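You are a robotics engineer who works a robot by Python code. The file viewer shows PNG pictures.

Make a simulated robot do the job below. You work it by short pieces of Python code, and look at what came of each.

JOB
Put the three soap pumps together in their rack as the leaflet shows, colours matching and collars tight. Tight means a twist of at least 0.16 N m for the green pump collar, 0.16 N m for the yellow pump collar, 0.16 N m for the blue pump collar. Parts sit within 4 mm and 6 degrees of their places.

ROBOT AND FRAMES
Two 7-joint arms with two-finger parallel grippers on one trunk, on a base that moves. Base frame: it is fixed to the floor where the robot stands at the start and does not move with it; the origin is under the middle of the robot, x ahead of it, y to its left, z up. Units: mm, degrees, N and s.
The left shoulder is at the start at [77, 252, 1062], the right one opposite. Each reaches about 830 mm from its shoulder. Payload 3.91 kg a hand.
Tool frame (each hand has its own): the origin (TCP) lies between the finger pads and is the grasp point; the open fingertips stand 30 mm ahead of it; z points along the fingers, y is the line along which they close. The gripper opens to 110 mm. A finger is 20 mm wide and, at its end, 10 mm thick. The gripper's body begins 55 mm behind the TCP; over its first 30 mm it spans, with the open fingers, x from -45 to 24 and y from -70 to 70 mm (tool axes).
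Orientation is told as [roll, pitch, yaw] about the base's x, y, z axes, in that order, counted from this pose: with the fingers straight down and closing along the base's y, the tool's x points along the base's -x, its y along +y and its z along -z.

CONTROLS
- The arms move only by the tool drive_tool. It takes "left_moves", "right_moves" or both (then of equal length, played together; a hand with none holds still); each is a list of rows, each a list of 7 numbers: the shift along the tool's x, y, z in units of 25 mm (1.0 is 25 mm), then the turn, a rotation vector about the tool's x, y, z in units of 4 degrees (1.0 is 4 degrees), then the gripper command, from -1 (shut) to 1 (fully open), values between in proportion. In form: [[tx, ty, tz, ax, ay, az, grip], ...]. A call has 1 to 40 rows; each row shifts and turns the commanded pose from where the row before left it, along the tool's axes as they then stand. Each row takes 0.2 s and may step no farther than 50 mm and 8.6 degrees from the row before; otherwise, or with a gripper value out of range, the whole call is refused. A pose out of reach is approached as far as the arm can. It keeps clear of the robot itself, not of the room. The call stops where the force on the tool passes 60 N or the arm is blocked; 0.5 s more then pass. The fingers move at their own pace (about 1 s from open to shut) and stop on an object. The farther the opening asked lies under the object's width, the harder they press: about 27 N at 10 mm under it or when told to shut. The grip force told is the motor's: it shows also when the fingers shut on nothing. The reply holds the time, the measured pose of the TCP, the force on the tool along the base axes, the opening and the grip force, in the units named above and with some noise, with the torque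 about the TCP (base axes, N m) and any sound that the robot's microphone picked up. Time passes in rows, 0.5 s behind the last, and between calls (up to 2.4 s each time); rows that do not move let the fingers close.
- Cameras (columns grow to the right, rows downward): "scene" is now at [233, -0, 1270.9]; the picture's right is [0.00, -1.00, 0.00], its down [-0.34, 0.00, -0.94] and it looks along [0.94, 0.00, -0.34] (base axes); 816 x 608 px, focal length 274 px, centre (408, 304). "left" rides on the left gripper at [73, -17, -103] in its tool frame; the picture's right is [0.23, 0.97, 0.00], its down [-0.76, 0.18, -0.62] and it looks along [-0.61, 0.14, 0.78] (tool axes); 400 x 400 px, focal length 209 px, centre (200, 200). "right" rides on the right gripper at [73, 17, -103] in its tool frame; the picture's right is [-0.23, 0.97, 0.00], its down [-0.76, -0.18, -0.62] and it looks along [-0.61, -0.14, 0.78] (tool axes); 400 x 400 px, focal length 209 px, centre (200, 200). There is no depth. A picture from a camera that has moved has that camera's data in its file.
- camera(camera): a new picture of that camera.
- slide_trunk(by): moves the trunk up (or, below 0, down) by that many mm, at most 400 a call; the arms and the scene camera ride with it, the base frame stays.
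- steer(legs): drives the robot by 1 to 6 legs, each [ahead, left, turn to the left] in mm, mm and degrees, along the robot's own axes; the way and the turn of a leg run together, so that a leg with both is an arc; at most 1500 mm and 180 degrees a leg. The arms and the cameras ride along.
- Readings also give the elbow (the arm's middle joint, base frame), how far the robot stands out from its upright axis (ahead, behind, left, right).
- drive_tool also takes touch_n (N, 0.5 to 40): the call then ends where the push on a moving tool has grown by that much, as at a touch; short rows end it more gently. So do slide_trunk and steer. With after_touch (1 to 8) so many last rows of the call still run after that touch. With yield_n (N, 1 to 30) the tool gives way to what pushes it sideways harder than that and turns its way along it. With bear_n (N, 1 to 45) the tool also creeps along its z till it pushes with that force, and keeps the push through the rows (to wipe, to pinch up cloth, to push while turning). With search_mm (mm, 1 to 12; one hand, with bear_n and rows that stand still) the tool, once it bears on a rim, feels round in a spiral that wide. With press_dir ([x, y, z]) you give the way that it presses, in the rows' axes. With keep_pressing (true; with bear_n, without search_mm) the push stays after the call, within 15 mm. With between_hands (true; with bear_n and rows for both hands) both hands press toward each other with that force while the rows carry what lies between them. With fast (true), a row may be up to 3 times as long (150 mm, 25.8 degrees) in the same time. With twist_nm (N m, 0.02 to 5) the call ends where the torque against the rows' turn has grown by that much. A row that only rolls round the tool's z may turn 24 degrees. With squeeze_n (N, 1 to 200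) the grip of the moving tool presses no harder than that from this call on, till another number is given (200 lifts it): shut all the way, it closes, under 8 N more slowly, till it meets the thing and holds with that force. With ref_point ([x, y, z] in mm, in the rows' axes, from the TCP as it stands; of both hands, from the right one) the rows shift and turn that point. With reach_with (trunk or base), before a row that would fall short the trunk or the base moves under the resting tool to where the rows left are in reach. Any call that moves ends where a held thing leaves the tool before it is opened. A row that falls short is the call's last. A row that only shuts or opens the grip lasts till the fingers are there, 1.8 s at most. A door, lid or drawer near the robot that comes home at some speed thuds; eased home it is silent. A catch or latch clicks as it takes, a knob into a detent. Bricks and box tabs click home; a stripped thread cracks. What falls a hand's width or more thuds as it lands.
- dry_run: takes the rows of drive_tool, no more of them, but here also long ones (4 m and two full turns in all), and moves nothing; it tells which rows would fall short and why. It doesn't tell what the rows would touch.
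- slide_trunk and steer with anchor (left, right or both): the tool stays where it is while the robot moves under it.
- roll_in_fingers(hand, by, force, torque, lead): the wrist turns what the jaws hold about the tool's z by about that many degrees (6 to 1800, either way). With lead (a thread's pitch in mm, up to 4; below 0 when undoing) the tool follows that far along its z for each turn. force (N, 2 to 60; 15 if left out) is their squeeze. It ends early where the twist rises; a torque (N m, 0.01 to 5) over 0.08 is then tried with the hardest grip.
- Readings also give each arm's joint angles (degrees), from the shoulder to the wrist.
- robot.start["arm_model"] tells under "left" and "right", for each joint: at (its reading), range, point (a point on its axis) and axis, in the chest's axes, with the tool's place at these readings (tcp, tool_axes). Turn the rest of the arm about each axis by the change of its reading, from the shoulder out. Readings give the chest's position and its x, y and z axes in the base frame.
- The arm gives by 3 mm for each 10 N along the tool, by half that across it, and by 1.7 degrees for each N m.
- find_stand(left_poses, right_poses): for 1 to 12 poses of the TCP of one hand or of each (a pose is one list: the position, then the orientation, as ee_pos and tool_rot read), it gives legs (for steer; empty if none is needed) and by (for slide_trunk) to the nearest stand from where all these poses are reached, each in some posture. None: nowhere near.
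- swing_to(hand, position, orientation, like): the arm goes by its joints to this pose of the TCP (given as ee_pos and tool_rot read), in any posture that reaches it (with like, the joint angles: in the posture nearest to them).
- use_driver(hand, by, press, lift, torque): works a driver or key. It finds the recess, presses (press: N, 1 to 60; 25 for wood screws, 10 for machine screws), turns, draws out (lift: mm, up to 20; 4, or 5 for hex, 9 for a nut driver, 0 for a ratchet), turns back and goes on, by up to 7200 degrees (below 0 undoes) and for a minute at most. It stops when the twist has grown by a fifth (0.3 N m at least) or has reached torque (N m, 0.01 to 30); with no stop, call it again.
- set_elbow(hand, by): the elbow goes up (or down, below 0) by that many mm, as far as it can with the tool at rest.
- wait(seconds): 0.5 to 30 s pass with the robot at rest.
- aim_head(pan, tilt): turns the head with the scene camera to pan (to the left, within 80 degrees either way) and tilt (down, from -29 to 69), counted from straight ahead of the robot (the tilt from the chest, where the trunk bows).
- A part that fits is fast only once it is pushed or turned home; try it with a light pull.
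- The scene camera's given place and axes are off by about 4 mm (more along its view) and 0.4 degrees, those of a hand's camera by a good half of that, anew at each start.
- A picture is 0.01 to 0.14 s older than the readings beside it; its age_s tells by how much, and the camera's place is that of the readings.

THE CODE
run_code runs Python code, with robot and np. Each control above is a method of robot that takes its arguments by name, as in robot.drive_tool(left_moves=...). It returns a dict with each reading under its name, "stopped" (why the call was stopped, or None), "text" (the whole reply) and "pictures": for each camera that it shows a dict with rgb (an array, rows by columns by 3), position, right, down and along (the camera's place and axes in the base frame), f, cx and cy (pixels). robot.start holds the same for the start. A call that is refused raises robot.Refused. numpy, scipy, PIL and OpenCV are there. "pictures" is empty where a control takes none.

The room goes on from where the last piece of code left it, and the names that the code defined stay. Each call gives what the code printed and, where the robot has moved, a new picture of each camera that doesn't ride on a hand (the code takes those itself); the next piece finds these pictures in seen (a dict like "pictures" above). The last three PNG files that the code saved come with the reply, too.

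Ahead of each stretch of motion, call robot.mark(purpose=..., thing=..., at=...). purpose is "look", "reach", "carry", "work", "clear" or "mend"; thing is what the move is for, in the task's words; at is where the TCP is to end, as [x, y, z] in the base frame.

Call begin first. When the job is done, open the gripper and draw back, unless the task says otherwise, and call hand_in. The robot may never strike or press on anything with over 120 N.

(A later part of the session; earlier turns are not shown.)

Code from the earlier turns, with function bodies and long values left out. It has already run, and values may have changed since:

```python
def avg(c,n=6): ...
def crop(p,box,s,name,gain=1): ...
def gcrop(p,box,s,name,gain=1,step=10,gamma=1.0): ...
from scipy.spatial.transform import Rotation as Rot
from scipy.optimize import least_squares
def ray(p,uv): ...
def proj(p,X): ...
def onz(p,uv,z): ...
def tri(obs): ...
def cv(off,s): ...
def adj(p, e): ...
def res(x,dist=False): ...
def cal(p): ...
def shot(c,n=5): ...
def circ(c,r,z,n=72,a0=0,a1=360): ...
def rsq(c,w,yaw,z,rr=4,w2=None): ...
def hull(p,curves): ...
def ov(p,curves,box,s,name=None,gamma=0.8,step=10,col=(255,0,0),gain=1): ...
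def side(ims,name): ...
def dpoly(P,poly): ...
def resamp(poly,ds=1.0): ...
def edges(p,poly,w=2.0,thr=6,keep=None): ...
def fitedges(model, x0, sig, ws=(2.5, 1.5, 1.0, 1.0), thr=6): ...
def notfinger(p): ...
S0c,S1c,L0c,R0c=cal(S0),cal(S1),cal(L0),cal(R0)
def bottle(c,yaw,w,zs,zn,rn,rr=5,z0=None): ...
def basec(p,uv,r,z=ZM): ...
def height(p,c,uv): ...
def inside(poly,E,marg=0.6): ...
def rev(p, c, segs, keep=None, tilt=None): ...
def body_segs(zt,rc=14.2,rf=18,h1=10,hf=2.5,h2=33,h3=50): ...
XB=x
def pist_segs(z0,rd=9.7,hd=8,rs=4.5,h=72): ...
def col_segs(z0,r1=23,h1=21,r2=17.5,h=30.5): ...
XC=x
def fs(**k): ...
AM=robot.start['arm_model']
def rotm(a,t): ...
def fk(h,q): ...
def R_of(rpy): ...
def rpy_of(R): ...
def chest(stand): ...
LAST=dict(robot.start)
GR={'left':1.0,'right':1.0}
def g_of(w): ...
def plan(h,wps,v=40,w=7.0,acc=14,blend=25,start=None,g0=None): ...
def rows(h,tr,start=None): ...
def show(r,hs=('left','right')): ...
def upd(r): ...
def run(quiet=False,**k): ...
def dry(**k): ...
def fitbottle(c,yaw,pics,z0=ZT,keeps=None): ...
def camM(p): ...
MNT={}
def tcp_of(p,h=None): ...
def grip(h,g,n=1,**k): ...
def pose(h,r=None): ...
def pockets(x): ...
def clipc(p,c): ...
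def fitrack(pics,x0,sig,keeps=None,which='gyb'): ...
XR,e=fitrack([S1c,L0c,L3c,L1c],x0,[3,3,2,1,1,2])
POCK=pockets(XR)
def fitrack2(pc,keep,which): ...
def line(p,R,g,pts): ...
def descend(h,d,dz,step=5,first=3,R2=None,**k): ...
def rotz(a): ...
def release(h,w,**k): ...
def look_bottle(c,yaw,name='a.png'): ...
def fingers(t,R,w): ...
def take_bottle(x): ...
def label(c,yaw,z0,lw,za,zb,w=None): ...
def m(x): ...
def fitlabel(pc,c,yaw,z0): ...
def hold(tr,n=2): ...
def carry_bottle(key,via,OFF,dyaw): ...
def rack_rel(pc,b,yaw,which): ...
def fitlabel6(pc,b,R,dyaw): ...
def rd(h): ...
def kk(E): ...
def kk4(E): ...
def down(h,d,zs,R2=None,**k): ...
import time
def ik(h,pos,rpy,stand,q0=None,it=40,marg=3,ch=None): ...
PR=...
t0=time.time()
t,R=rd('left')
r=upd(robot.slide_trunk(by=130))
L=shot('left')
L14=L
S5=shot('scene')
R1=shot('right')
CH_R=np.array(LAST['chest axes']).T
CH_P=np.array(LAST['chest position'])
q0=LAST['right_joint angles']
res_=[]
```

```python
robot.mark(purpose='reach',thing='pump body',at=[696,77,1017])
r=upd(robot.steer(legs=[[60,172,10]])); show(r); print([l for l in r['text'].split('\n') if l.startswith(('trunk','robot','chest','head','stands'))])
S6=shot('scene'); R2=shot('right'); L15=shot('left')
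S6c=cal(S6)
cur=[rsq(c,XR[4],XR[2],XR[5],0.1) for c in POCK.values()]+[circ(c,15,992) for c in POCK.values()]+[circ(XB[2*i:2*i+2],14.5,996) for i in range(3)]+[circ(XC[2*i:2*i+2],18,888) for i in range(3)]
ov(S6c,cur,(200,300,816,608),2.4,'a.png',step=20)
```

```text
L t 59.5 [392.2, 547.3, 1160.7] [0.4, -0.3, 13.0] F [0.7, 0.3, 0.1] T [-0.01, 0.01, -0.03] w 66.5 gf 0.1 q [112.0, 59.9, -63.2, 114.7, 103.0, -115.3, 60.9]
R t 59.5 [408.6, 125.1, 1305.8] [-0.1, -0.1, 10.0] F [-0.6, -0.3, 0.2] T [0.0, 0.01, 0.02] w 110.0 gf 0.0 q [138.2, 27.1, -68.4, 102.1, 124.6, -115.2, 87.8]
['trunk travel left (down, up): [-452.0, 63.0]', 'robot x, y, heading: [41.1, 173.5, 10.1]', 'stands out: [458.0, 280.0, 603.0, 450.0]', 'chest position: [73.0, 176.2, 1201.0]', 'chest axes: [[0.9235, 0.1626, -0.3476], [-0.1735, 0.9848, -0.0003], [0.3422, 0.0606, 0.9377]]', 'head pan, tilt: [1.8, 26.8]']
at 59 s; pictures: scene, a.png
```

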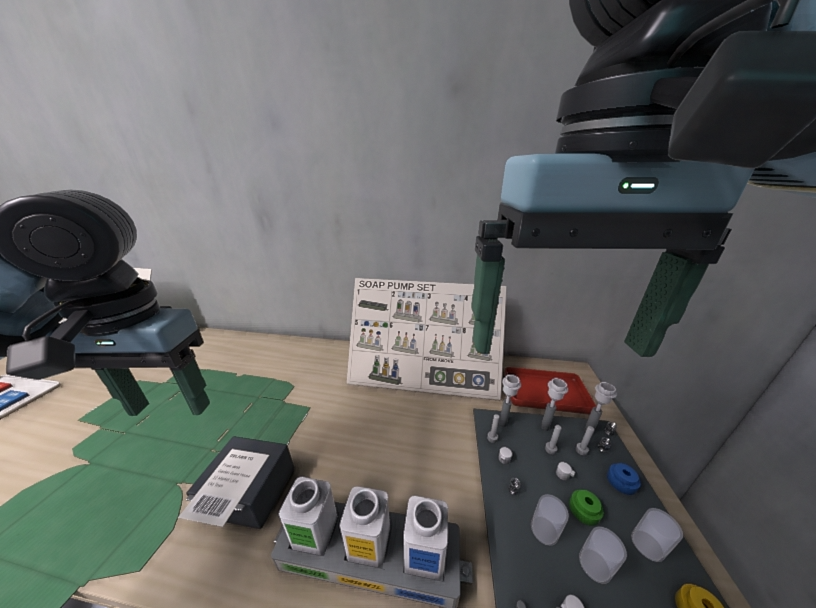

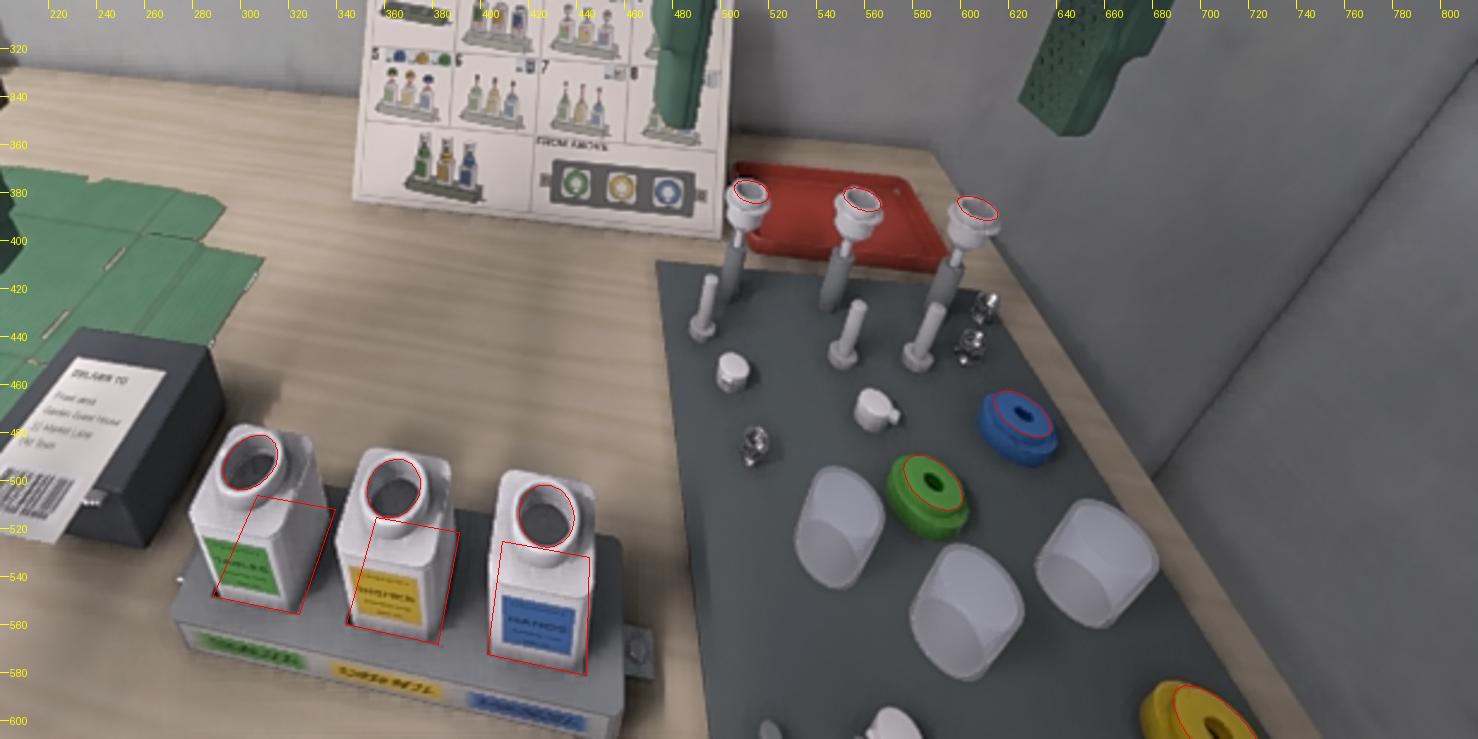

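```python
def chnow(): return np.array(LAST['chest axes']).T,np.array(LAST['chest position'])
def Rz_dir(az,el,spin=0):
    z=np.array([np.cos(np.radians(el))*np.cos(np.radians(az)),np.cos(np.radians(el))*np.sin(np.radians(az)),-np.sin(np.radians(el))])
    y=np.array([-np.sin(np.radians(az)),np.cos(np.radians(az)),0]); x=np.cross(y,z); return np.stack([x,y,z],1)@rotz(spin)
def fakecam(h,t,R):
    M=R@MNT[h][1]; return dict(position=t+R@MNT[h][0],right=M[:,0],down=M[:,1],along=M[:,2],f=208.8,cx=200,cy=200)
ql=LAST['left_joint angles']
for C,az,el in [((270,640,1130),-66,6),((290,640,1140),-70,10),((300,620,1150),-70,15),((250,620,1150),-62,15),((330,640,1160),-76,15),((270,600,1180),-62,25)]:
    R=Rz_dir(az,el); t=np.array(C)-R@MNT['left'][0]; cam=fakecam('left',t,R)
    tr=plan('left',[(t,R)],start=rd('left'))
    q=ql
    for p_,R_,g_ in tr: q,e,el_=ik('left',p_,R_,None,q0=q,marg=0,ch=chnow())
    print(C,t,rpy_of(R),'ik',round(e,1),q.round(0),'elbow',el_.round(0),len(tr))
    print('    px',[proj(cam,np.r_[POCK[k],z]).round(0).tolist() for k in 'gyb' for z in (990,1070)])
    print('    ',robot.dry_run(left_moves=rows('left',tr,rd('left')))['text'])
```

```text
(270, 640, 1130) [ 330.48  546.32 1191.92] [ -0. -84. -66.] ik 0.0 [ 142.  104. -113.  123.  164.  -58.  -73.] elbow [ -49.  745. 1156.] 19
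    px [[258.0, -132.0], [228.0, 2.0], [212.0, -84.0], [196.0, 10.0], [186.0, -58.0], [176.0, 15.0]]
     every row is in reach
(290, 640, 1140) [ 345.18  538.53 1194.09] [ -0. -80. -70.] ik 0.0 [ 137.   98. -108.  120.  164.  -60.  -73.] elbow [ -21.  754. 1178.] 19
    px [[254.0, -112.0], [226.0, 13.0], [213.0, -61.0], [198.0, 26.0], [191.0, -33.0], [181.0, 34.0]]
     every row is in reach
(300, 620, 1150) [ 356.65  514.51 1193.92] [ -0. -75. -70.] ik 0.0 [ 93.  94. -64. 123. 162. -55. -71.] elbow [  -4.  757. 1206.] 19
    px [[249.0, -99.0], [223.0, 23.0], [208.0, -42.0], [193.0, 40.0], [186.0, -12.0], [176.0, 51.0]]
     every row is in reach
(250, 620, 1150) [ 320.78  523.42 1193.92] [ -0. -75. -62.] ik 0.0 [107. 105. -77. 131. 161. -50. -68.] elbow [ -66.  741. 1204.] 18
    px [[251.0, -72.0], [228.0, 34.0], [205.0, -33.0], [191.0, 44.0], [177.0, -10.0], [169.0, 51.0]]
     every row is in reach
(330, 640, 1160) [ 375.31  529.16 1203.92] [  0. -75. -76.] ik 0.0 [ 87.  87. -55. 113. 161. -65. -70.] elbow [  33.  761. 1194.] 19
    px [[240.0, -111.0], [216.0, 11.0], [209.0, -48.0], [195.0, 34.0], [193.0, -14.0], [183.0, 47.0]]
     every row is in reach
(270, 600, 1180) [ 343.51  498.27 1202.68] [  0. -65. -62.] ik 0.0 [ 96.  97. -58. 131. 146. -51. -48.] elbow [ -19.  754. 1213.] 17
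    px [[237.0, -50.0], [218.0, 44.0], [193.0, -4.0], [182.0, 64.0], [168.0, 22.0], [159.0, 76.0]]
     every row is in reach
at 59 s; pictures: scene
```

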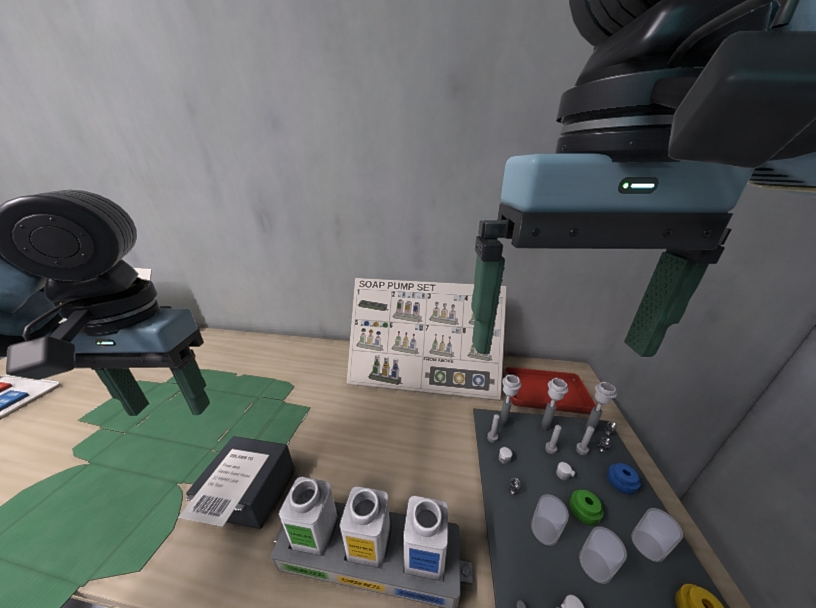

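```python
for C,az,el in [((290,655,1100),-70,40),((270,650,1100),-66,40),((250,640,1100),-62,42),((270,650,1080),-66,35),((270,650,1120),-66,45)]:
    R=Rz_dir(az,el); t=np.array(C)-R@MNT['left'][0]; cam=fakecam('left',t,R)
    tr=plan('left',[(t,R)],start=rd('left'))
    q=ql
    for p_,R_,g_ in tr: q,e,el_=ik('left',p_,R_,None,q0=q,marg=0,ch=chnow())
    print(C,t,rpy_of(R),'ik',round(e,1),q.round(0),'elbow',el_.round(0),len(tr),'tips',t+R@[0,65,30],t+R@[0,-65,30])
    print('    px',[proj(cam,np.r_[POCK[k],z]).round(0).tolist() for k in 'gyb' for z in (990,1070)])
    print('    ',robot.dry_run(left_moves=rows('left',tr,rd('left')))['text'])
# pump body refit with the new views
S5c=cal(S5);R1c=cal(R1);R2c=cal(R2);L14c=cal(L14)
def m(x):
    out=[]
    for i in range(3):
        for p in (S1c,S5c,S6c):
            out+=rev(p,x[2*i:2*i+2],body_segs(*x[6:13]))
    return out
x,Es,e=fitedges(m,XB,[3]*6+[3,2,2,3,.5,4,4]);print('bodies',x,e);XB=x
cur=[q[1] for q in m(x) if q[0] is S6c]
ov(S6c,cur,(480,365,630,460),9,'a.png'); gcrop(R2,(0,0,400,260),3,'b.png',step=20)
```

```text
(290, 655, 1100) [ 349.2   542.5  1089.73] [ -0. -50. -70.] ik 0.0 [ 87.  93. -64. 124. 134. -61. -60.] elbow [   1.  758. 1203.] 17 tips [ 418.14  543.13 1070.44] [ 295.98  498.67 1070.44]
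    px [[195.0, 126.0], [185.0, 183.0], [175.0, 140.0], [166.0, 185.0], [162.0, 149.0], [155.0, 186.0]]
     every row is in reach
(270, 650, 1100) [ 336.9   541.9  1089.73] [  0. -50. -66.] ik 0.0 [ 89.  97. -67. 127. 134. -57. -58.] elbow [ -21.  754. 1211.] 16 tips [ 405.63  547.34 1070.44] [ 286.87  494.47 1070.44]
    px [[195.0, 127.0], [185.0, 183.0], [172.0, 140.0], [163.0, 184.0], [156.0, 148.0], [149.0, 185.0]]
     every row is in reach
(250, 640, 1100) [ 324.08  537.21 1085.34] [ -0. -48. -62.] ik 0.0 [ 91. 101. -69. 132. 130. -54. -52.] elbow [ -38.  750. 1215.] 16 tips [ 391.93  548.04 1065.26] [ 277.15  487.01 1065.26]
    px [[195.0, 136.0], [185.0, 191.0], [168.0, 147.0], [160.0, 191.0], [151.0, 154.0], [144.0, 191.0]]
     every row is in reach
(270, 650, 1080) [ 337.07  541.52 1080.74] [ -0. -55. -66.] ik 0.0 [ 89.  99. -72. 127. 139. -54. -66.] elbow [ -26.  753. 1210.] 17 tips [ 406.45  545.51 1063.54] [ 287.69  492.63 1063.54]
    px [[197.0, 122.0], [186.0, 180.0], [173.0, 131.0], [165.0, 177.0], [158.0, 138.0], [151.0, 176.0]]
     every row is in reach
(270, 650, 1120) [ 336.34  543.15 1098.79] [  0. -45. -66.] ik 0.0 [ 90.  96. -63. 128. 129. -62. -51.] elbow [ -13.  756. 1209.] 16 tips [ 404.35  550.21 1077.57] [ 285.59  497.34 1077.57]
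    px [[193.0, 134.0], [184.0, 187.0], [170.0, 148.0], [162.0, 191.0], [155.0, 158.0], [148.0, 194.0]]
     every row is in reach
bodies [ 697.98   77.77  706.15  -16.54  714.34 -111.    995.59   14.73   18.91    9.9     2.77   32.76   48.05] 0.3040203803560571
at 59 s; pictures: scene, a.png, b.png
```

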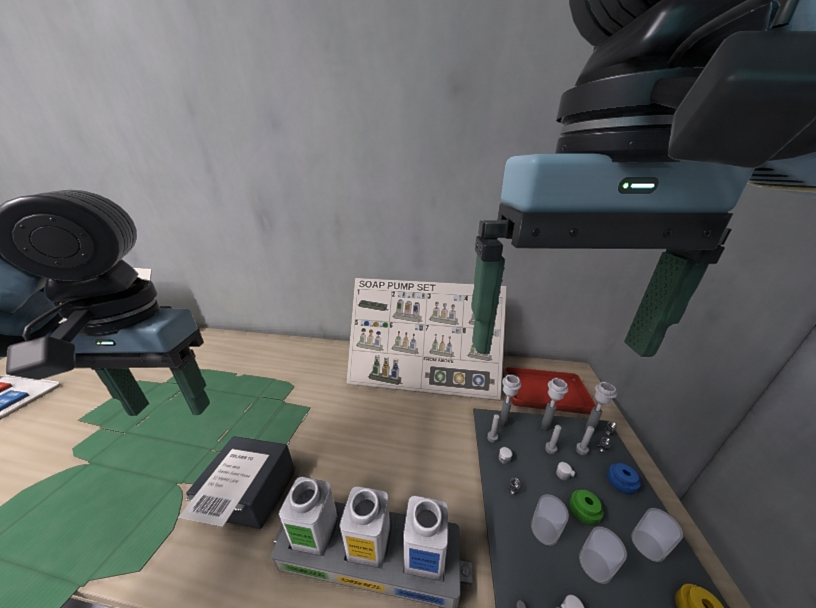

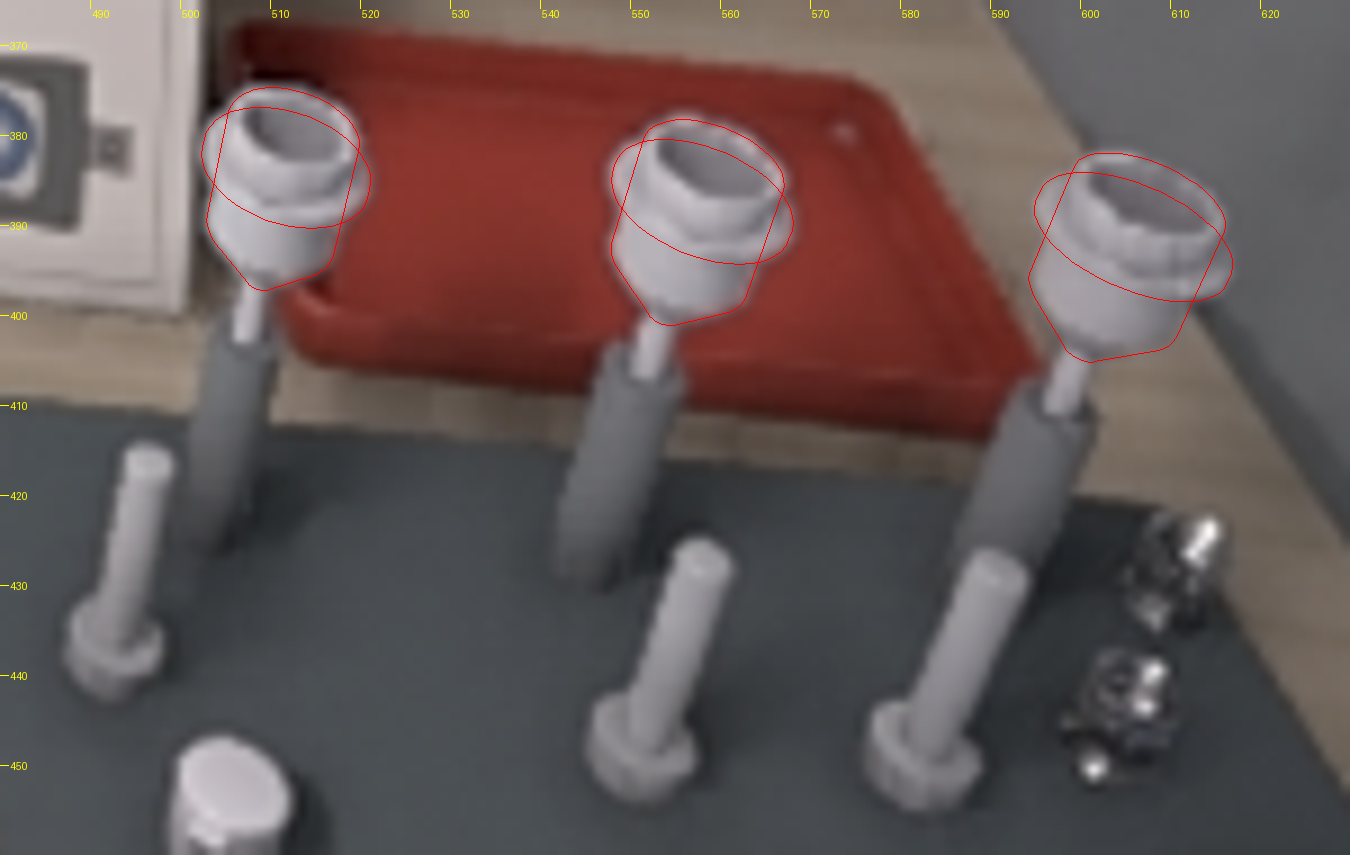

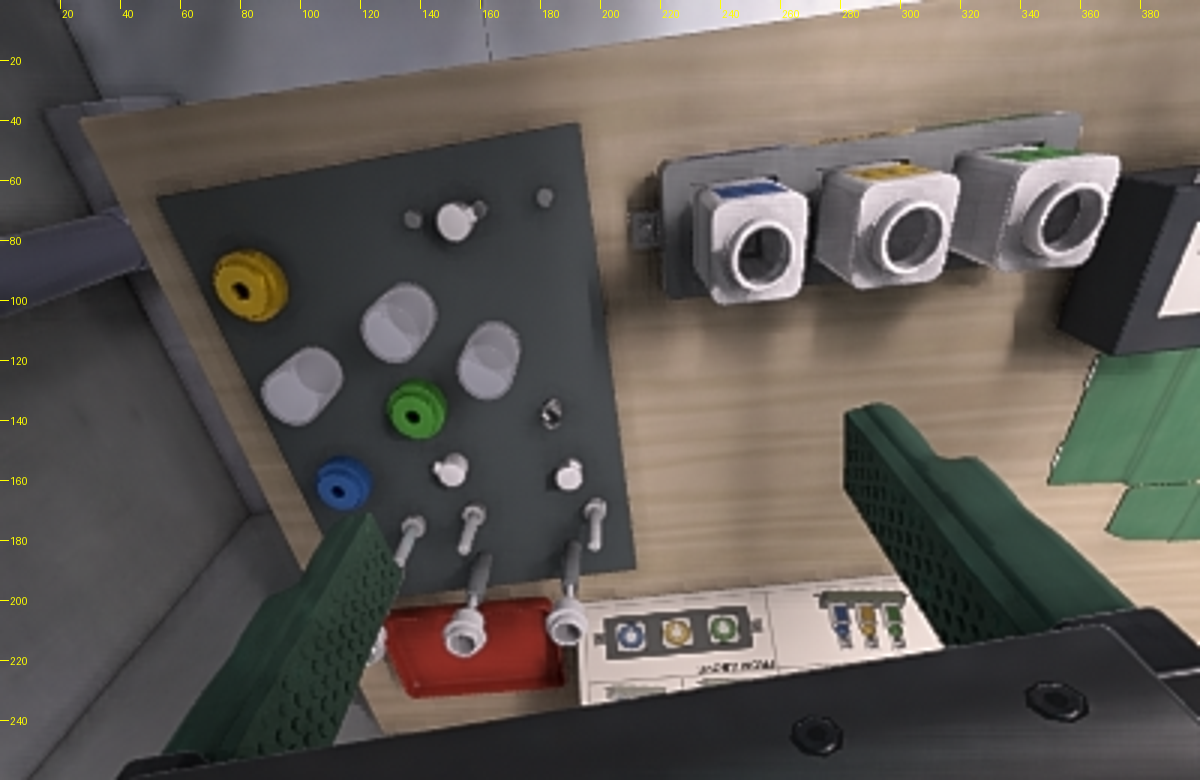

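```python
print('leaflet top',tri([(S1c,(384.5,230.7)),(S6c,(505.5,283.5))]),tri([(S1c,(216,232)),(S6c,(355.5,278.5))]))
BOD=[XB[2*i:2*i+2].copy() for i in range(3)]
def runr(quiet=False,**k):
    # like run, but planned from the last reading
    trs={h:k.pop(h) for h in ('left','right') if h in k}; n=max(len(t) for t in trs.values()); a={}
    for h,t in trs.items(): a[h+'_moves']=rows(h,list(t)+[t[-1]]*(n-len(t)),rd(h))
    r=upd(robot.drive_tool(**a,**k))
    for h,t in trs.items(): GR[h]=t[-1][2]
    show(r,list(trs))
    for h,t in trs.items(): print('   err',rd(h)[0]-t[-1][0],np.degrees(Rot.from_matrix(rd(h)[1]@t[-1][1].T).as_rotvec()),'rows',n)
    return r
def planr(h,wps,**k): return plan(h,wps,start=rd(h),**k)
def dryr(**k): return robot.dry_run(**{h+'_moves':rows(h,t,rd(h)) for h,t in k.items()})['text']
Rl=Rz_dir(-66,40); tl=np.array([260,673,1100])-Rl@MNT['left'][0]
trl=planr('left',[(tl,Rl,1.0)],w=7.5)
trr=planr('right',[(np.r_[BOD[0]+[-15,3],1075],[0,0,10],g_of(46)),(np.r_[BOD[0],1040],[0,0,10])],v=34)
print(len(trl),len(trr),dryr(left=trl),dryr(right=trr))
for wp in [(np.r_[BOD[0],1017],[0,0,10]),(np.r_[BOD[0],1105],[0,0,10]),(np.r_[POCK['g'],1160],[0,0,15]),(np.r_[POCK['g'],1010],[0,0,15]),(np.r_[POCK['b'],1160],[0,0,15]),(np.r_[BOD[2],1105],[0,0,5])]:
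    print(wp,dryr(right=planr('right',[(np.r_[BOD[0],1040],[0,0,10]),(np.r_[BOD[0],1105],[0,0,10]),wp],v=48)))
```

```text
leaflet top (array([ 951.17,   85.68, 1111.14]), [array([ 0.5, -0.8]), array([-0.6,  0.7])]) (array([ 900.99,  502.46, 1113.9 ]), [array([ 0. , -0.1]), array([-0.,  0.])])
16 15 every row is in reach every row is in reach
(array([ 697.98,   77.77, 1017.  ]), [0, 0, 10]) every row is in reach
(array([ 697.98,   77.77, 1105.  ]), [0, 0, 10]) every row is in reach
(array([ 403.02,  393.47, 1160.  ]), [0, 0, 15]) right hand would fall short: row 23 (row 23: the arm would meet the robot's body; short by 6.0 mm and 0.0 degrees; the last pose is in reach with the trunk moved by 50.0 mm; with reach_with the robot looks for a place from which the rows are in reach)
(array([ 403.02,  393.47, 1010.  ]), [0, 0, 15]) every row is in reach
(array([ 411.2 ,  219.53, 1160.  ]), [0, 0, 15]) every row is in reach
(array([ 714.34, -111.  , 1105.  ]), [0, 0, 5]) every row is in reach
at 59 s; pictures: scene
```

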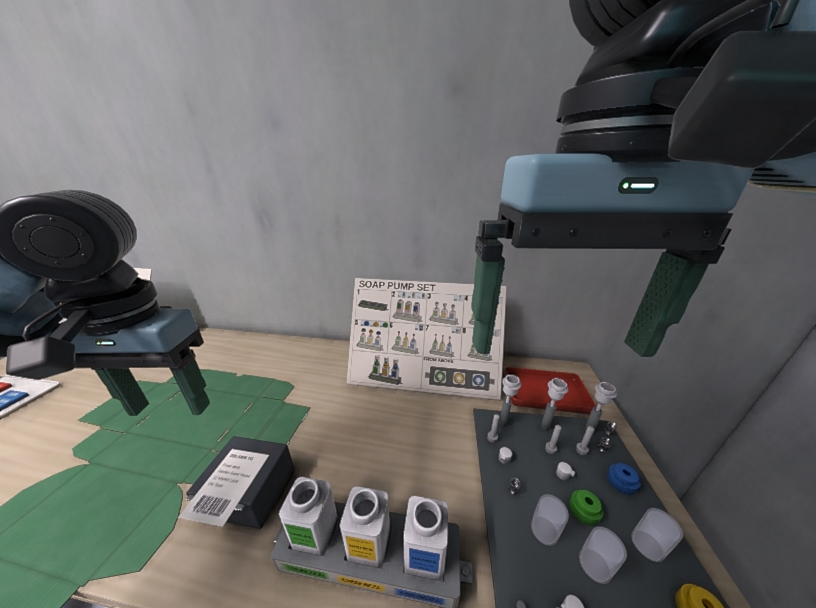

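```python
robot.mark(purpose='reach',thing='pump body',at=[698,78,1017])
r=runr(left=hold(trl,1),right=hold(trr,2))
print([l for l in r['text'].split('\n') if l.startswith(('trunk','robot','chest','head','stands')) or 'elbow' in l])
R3=shot('right');R3c=cal(R3);L16=shot('left');L16c=cal(L16)
t,R=tcp_of(R3); print(t,rpy_of(R))
cur=[q[1] for i in range(3) for q in rev(R3c,BOD[i],body_segs(*XB[6:13]))]+fingers(t,R,46)
ov(R3c,cur,(100,80,300,250),6,'a.png',step=20); ov(L16c,[circ(c,15,992) for c in POCK.values()],(100,70,300,240),6,'b.png',step=20)
for wp in [(np.r_[POCK['g'],1160],[0,0,15]),(np.r_[POCK['g'],1160],[0,0,3]),(np.r_[POCK['g'],1160],[0,0,30]),(np.r_[POCK['g'],1150],[0,0,15]),(np.r_[POCK['y'],1160],[0,0,15])]:
    print(wp,dryr(right=planr('right',[(np.r_[BOD[0],1105],[0,0,10]),wp],v=48)))
```

```text
L t 63.0 [326.7, 565.7, 1089.3] [0.1, -50.3, -66.1] F [0.2, -0.3, -0.6] T [-0.02, 0.05, 0.0] w 107.7 gf 0.0 q [94.7, 100.1, -73.3, 125.0, 136.1, -60.5, -62.8]
R t 63.0 [697.5, 78.4, 1038.4] [-0.1, -0.1, 10.0] F [0.0, 0.5, -0.9] T [0.03, 0.01, -0.03] w 45.9 gf 0.1 q [117.7, 24.2, -98.3, 60.8, 98.3, -88.5, 35.9]
   >> None ["left joints allow a turn about the tool's z of: [110.0, -240.0]", "right joints allow a turn about the tool's z of: [140.0, -200.0]"]
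   err [-0.2   0.8  -0.43] [-0.25 -0.18 -0.02] rows 17
   err [-0.48  0.63 -1.6 ] [-0.08 -0.12 -0.  ] rows 17
['left_elbow: [-37.5, 750.0, 1209.8]', 'right_elbow: [462.4, -122.6, 1230.6]', 'trunk travel left (down, up): [-452.0, 63.0]', 'robot x, y, heading: [41.1, 173.6, 10.1]', 'stands out: [678.0, 280.0, 651.0, 434.0]', 'chest position: [72.8, 175.9, 1201.4]', 'chest axes: [[0.9238, 0.1628, -0.3465], [-0.1735, 0.9848, 0.0], [0.3412, 0.0601, 0.9381]]', 'head pan, tilt: [1.8, 26.8]']
[ 697.91   77.14 1038.31] [ 0.12 -0.27 10.03]
(array([ 403.02,  393.47, 1160.  ]), [0, 0, 15]) every row is in reach
(array([ 403.02,  393.47, 1160.  ]), [0, 0, 3]) right hand would fall short: row 13 (row 13: the arm would meet the robot's body; short by 4.0 mm and 0.0 degrees; the last pose is in reach with the trunk moved by 50.0 mm; with reach_with the robot looks for a place from which the rows are in reach)
(array([ 403.02,  393.47, 1160.  ]), [0, 0, 30]) right hand would fall short: row 14 (row 14: the arm would meet the robot's body; short by 8.0 mm and 0.0 degrees; the last pose is in reach with the trunk moved by 50.0 mm; with reach_with the robot looks for a place from which the rows are in reach)
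(array([ 403.02,  393.47, 1150.  ]), [0, 0, 15]) every row is in reach
(array([ 407.11,  306.5 , 1160.  ]), [0, 0, 15]) every row is in reach
at 63 s; pictures: scene, a.png, b.png
```

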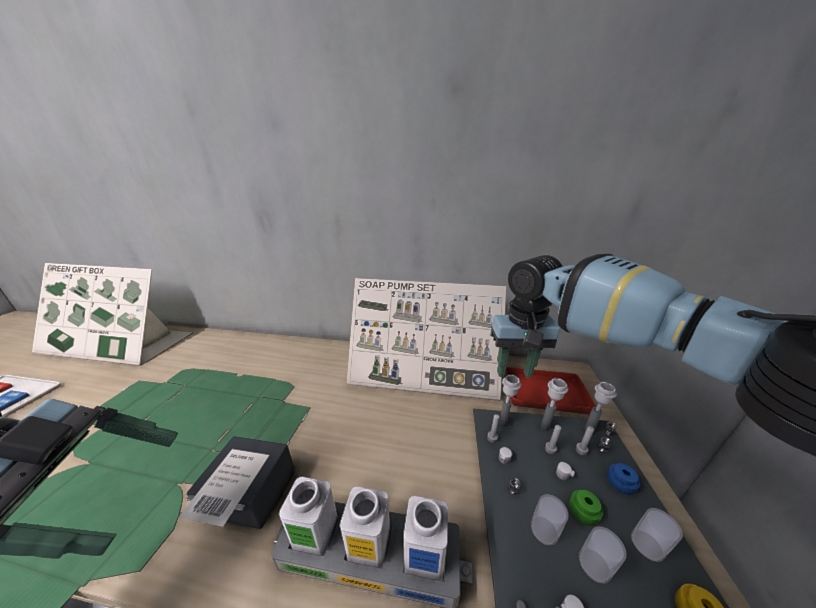

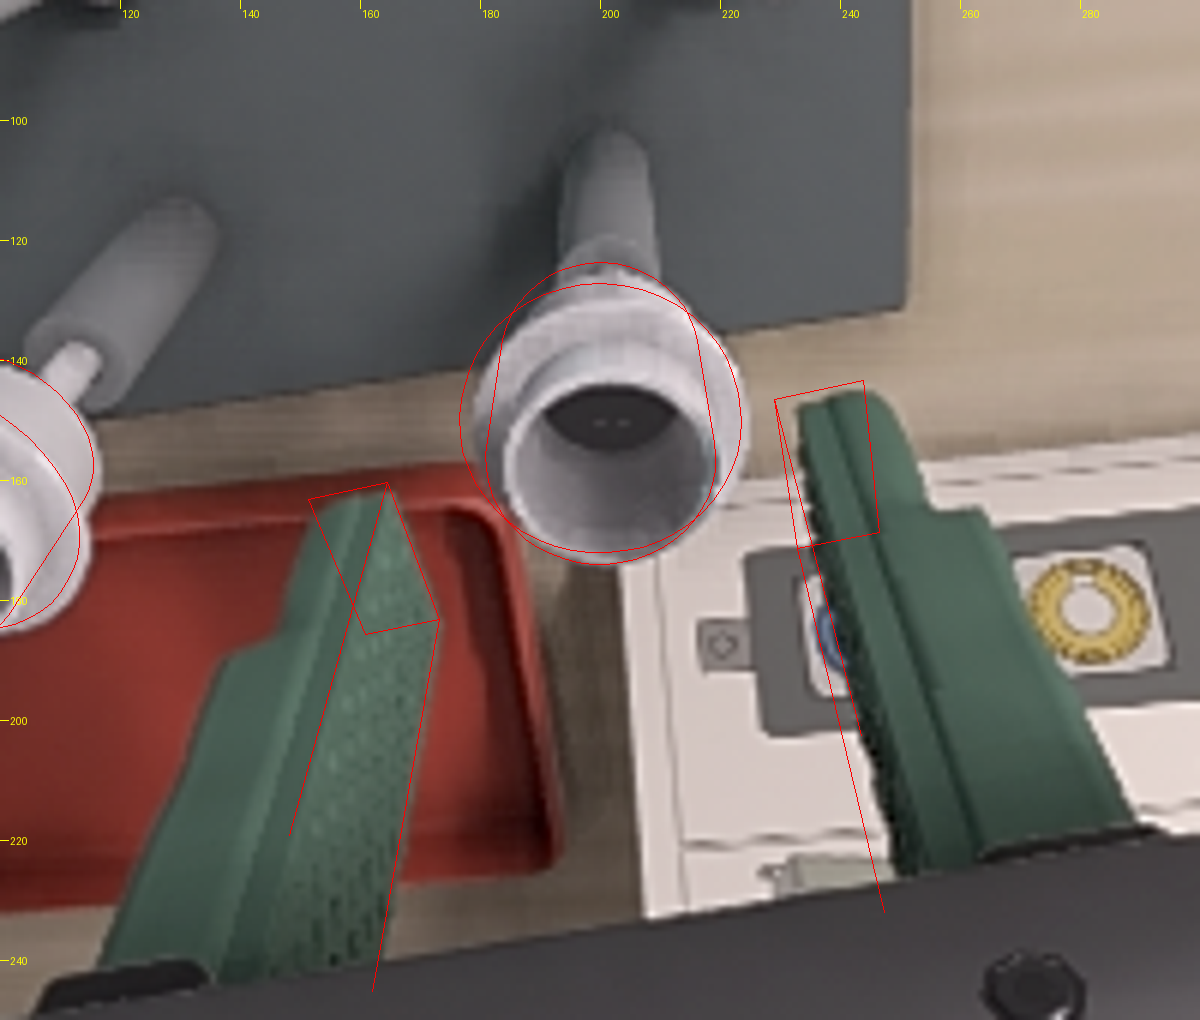

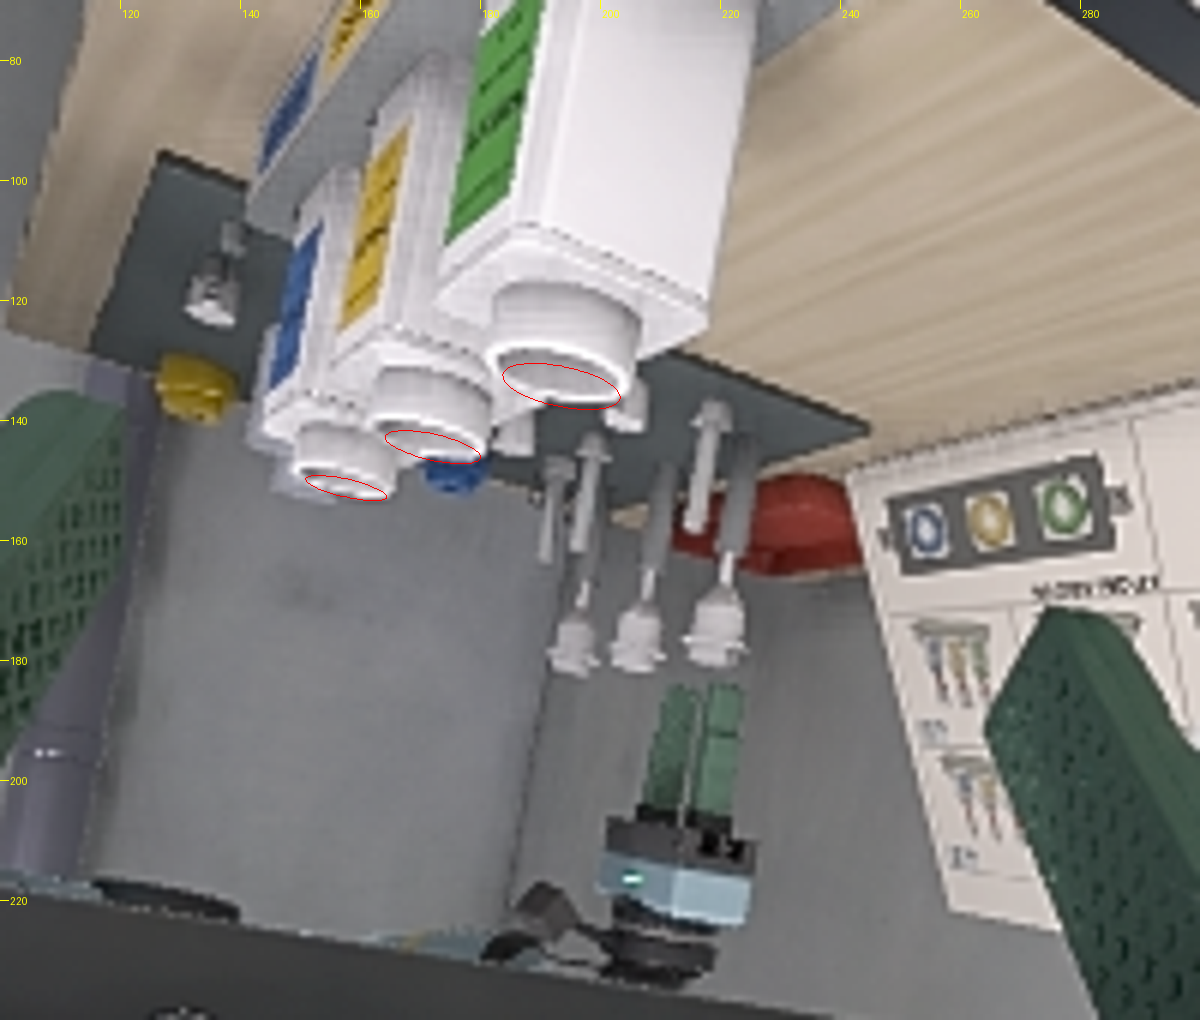

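```python
def lview(p,box=(130,95,250,215),s=8,curves=(),name=None,gamma=1.3):
    im=ov(p,curves,box,s,None,gamma=gamma,step=1000).rotate(180)
    if name: im.save(name)
    return im
def fit_body(pc,c,zt,dims=None,free=False,keep=None):
    nfk=notfinger(pc); kf=(lambda E:nfk(E)&keep(E)) if keep else nfk
    d0=np.array([11.3,14.7,18.9,9.9] if dims is None else dims)
    def m(x):
        ri,rc,rf,h1=x[3:7]; c=x[:2]; z=x[2]
        Hc=hull(pc,[circ(c,rc,z),circ(c,rc,z-h1)]); Hf=hull(pc,[circ(c,rf,z-h1),circ(c,rf,z-h1-2.5)]); Hb=hull(pc,[circ(c,rc,z-h1),circ(c,rc,z-33)])
        v0=proj(pc,np.r_[c,z])[1]
        return [(pc,proj(pc,circ(c,ri,z)),kf),(pc,proj(pc,circ(c,rc,z)),kf),(pc,Hf,lambda E:kf(E)&~inside(Hc,E,1)&~inside(Hb,E,1))]
    x,Es,e=fitedges(m,np.r_[c[:2],zt,d0],[4,4,0.01 if free else 2]+([2,2,2,2] if free else [.01]*4),ws=(3,2,1.5,1,1),thr=4)
    return x,e,[q[1] for q in m(x)]
x,e,cur=fit_body(R3c,BOD[0]+[0,1.3],995.6,free=True); print(x,e,tcp_of(R3)[0]); BD=x[3:7]
ov(R3c,cur,(165,110,240,185),12,'a.png',gamma=1.3)
```

```text
[699.05  79.09 995.6   12.29  13.83  18.63  10.07] 0.2380181831730655 [ 697.91   77.14 1038.31]
at 63 s; pictures: a.png
```

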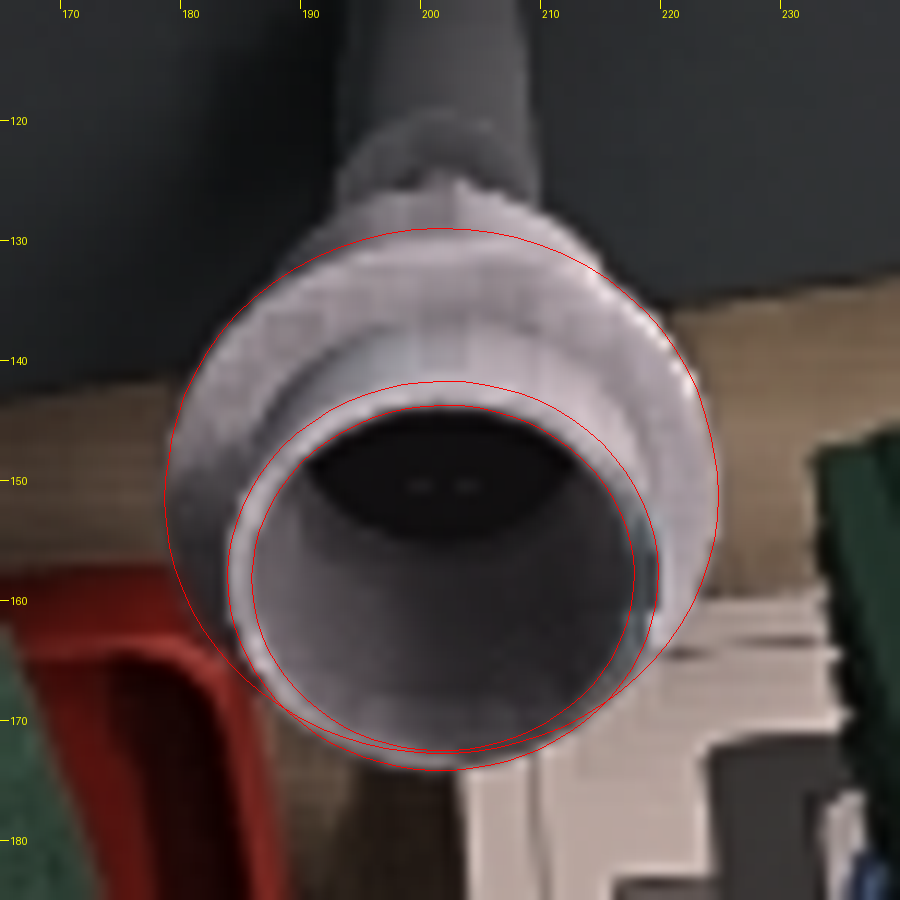

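```python
GOFF=np.array([-0.6,1.35,0])
def goto_rel(h,pc_raw,c,z_tcp,R2=None,n_hold=0,first=0.35,**k):
    # c: xy of the axis in the picture's frame; z_tcp by the readings
    t,R=tcp_of(pc_raw); d=np.array(c[:2])-(t+R@GOFF)[:2]; t0,R0_=rd(h); R2=R0_ if R2 is None else R2
    dz=z_tcp-t0[2]; print('   shift',d,'dz',round(dz,1))
    tr=planr(h,[(t0+np.r_[d,dz*first],R2),(t0+np.r_[d,dz],R2)],blend=3,v=20,acc=8)
    return runr(**{h:hold(tr,n_hold)},**k)
r=goto_rel('right',R3,x[:2],1018.3)
r=grip('right',-1,squeeze_n=15)
R4=shot('right');R4c=cal(R4); t,R=tcp_of(R4)
x,e,cur=fit_body(R4c,(t+R@GOFF)[:2],t[2]-22.7,BD); print(x,e,t,R.T@(x[:3]-t))
ov(R4c,cur,(150,90,260,210),8,'a.png',gamma=1.1)
```

```text
shift [0.78 0.52] dz -20.1
R t 64.1 [698.3, 78.7, 1018.4] [-0.1, -0.1, 10.0] F [1.1, 0.0, -0.7] T [0.02, 0.03, -0.02] w 45.9 gf 0.0 q [115.8, 24.3, -98.4, 61.0, 97.2, -86.9, 36.2]
   >> None ["right joints allow a turn about the tool's z of: [140.0, -200.0]"]
   err [ 0.02 -0.22  0.1 ] [ 0. -0. -0.] rows 4
R t 65.5 [698.3, 78.6, 1018.4] [-0.1, -0.1, 10.0] F [0.6, 0.3, -0.5] T [0.02, 0.01, 0.04] w 26.4 gf 13.1 q [115.8, 24.4, -98.5, 61.1, 97.2, -86.9, 36.2]
   >> None ["right joints allow a turn about the tool's z of: [140.0, -200.0]"]
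[698.53  79.85 997.2   12.71  12.93  18.63  10.07] 0.33100953348552287 [ 698.12   78.06 1017.94] [-0.64  1.65 20.74]
at 66 s; pictures: scene, a.png
```

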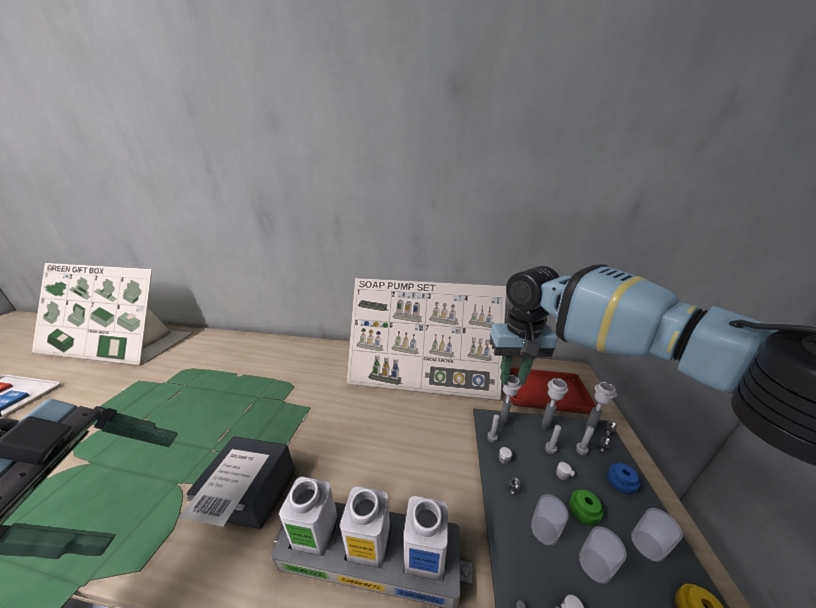

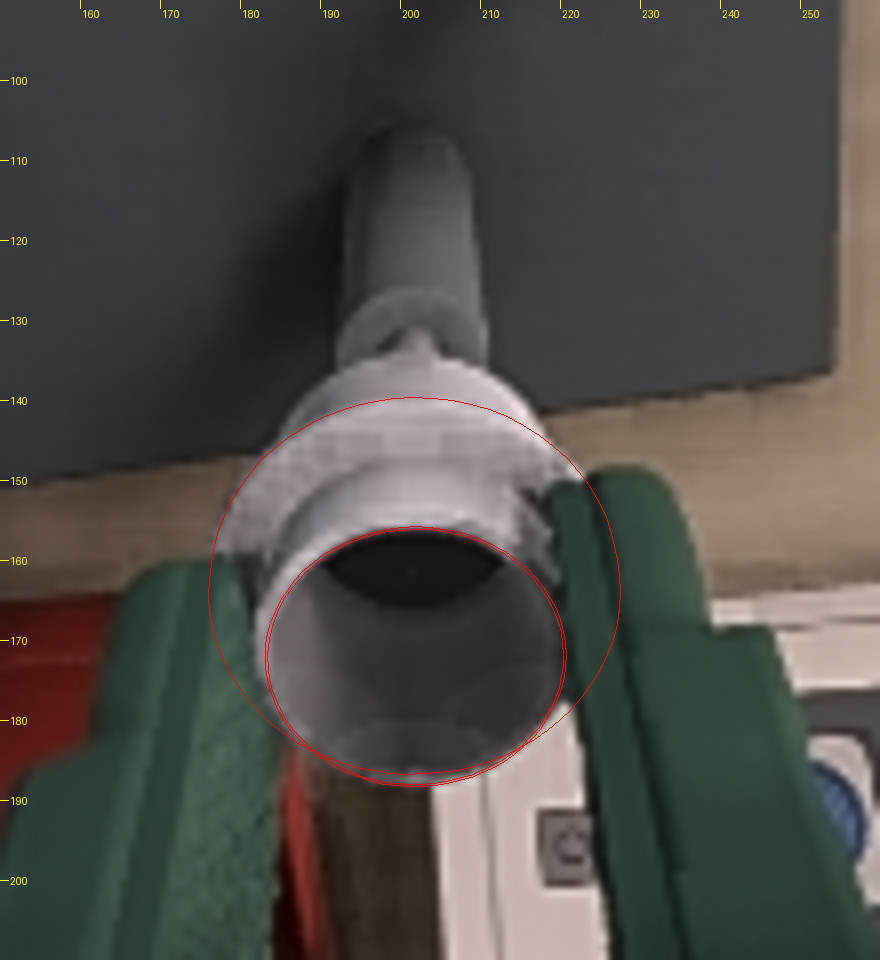

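```python
def fitedges(model,x0,sig,ws=(2.5,1.5,1.0,1.0),thr=6):
    x0=np.array(x0,float);x=x0.copy();sig=np.array(sig,float); fr=sig>0.011
    def full(z):
        y=x0.copy();y[fr]=z;return y
    for w in ws:
        Es=[edges(p,poly,w,thr,k) for p,poly,k in model(x)]
        def raw(z): return np.concatenate([dpoly(E,m[1]) for E,m in zip(Es,model(full(z))) if len(E)]+[np.zeros(0)])
        def f(z):
            r=raw(z)/0.3; r=np.sign(r)*np.sqrt(2*(np.sqrt(1+r*r)-1))
            return np.r_[r,(z-x0[fr])/sig[fr]]
        s=least_squares(f,x[fr],max_nfev=25); x=full(s.x)
    rr=raw(s.x)
    return x,Es,(float(np.median(np.abs(rr))*1.48) if len(rr) else 9)
x,e,cur=fit_body(R4c,(t+R@GOFF)[:2],t[2]-22.7,BD); print(x,e,t,R.T@(x[:3]-t))
robot.mark(purpose='carry',thing='pump body',at=[403,393,1026])
t0,R0_=rd('right')
r=runr(right=planr('right',[(t0+[0,0,100],R0_)],v=30))
R5=shot('right');R5c=cal(R5); t,R=tcp_of(R5); S7=shot('scene');S7c=cal(S7);L17c=cal(shot('left'))
x,e,cur=fit_body(R5c,(t+R@GOFF)[:2],t[2]-22.7,BD); print(x,e,t,R.T@(x[:3]-t))
ax=[np.r_[x[:2],x[2]-d] for d in (110,120,130,140)]
side([ov(R5c,cur+ax,(165,90,240,200),8,None,gamma=1.1),ov(S7c,ax,(490,320,550,410),10,None),lview(L17c,(195,150,240,220),12,ax)],'a.png')
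```

```text
[699.23  79.59 994.65  12.29  13.83  18.63  10.07] 0.21349369751641842 [ 698.12   78.06 1017.94] [-1.28  1.26 23.3 ]
R t 67.0 [697.4, 78.7, 1118.3] [0.0, 0.0, 10.1] F [0.2, 0.3, 1.6] T [0.0, 0.01, 0.02] w 26.7 gf 13.2 q [123.8, 22.4, -95.4, 56.3, 100.6, -96.7, 33.9]
   >> None ["right joints allow a turn about the tool's z of: [140.0, -200.0]"]
   err [-0.9  0.1 -0.1] [0.08 0.12 0.1 ] rows 6
[ 697.71   79.86 1095.35   12.29   13.83   18.63   10.07] 0.2375358446996901 [ 696.81   78.39 1118.42] [-1.13  1.25 23.07]
at 67 s; pictures: scene, a.png
```

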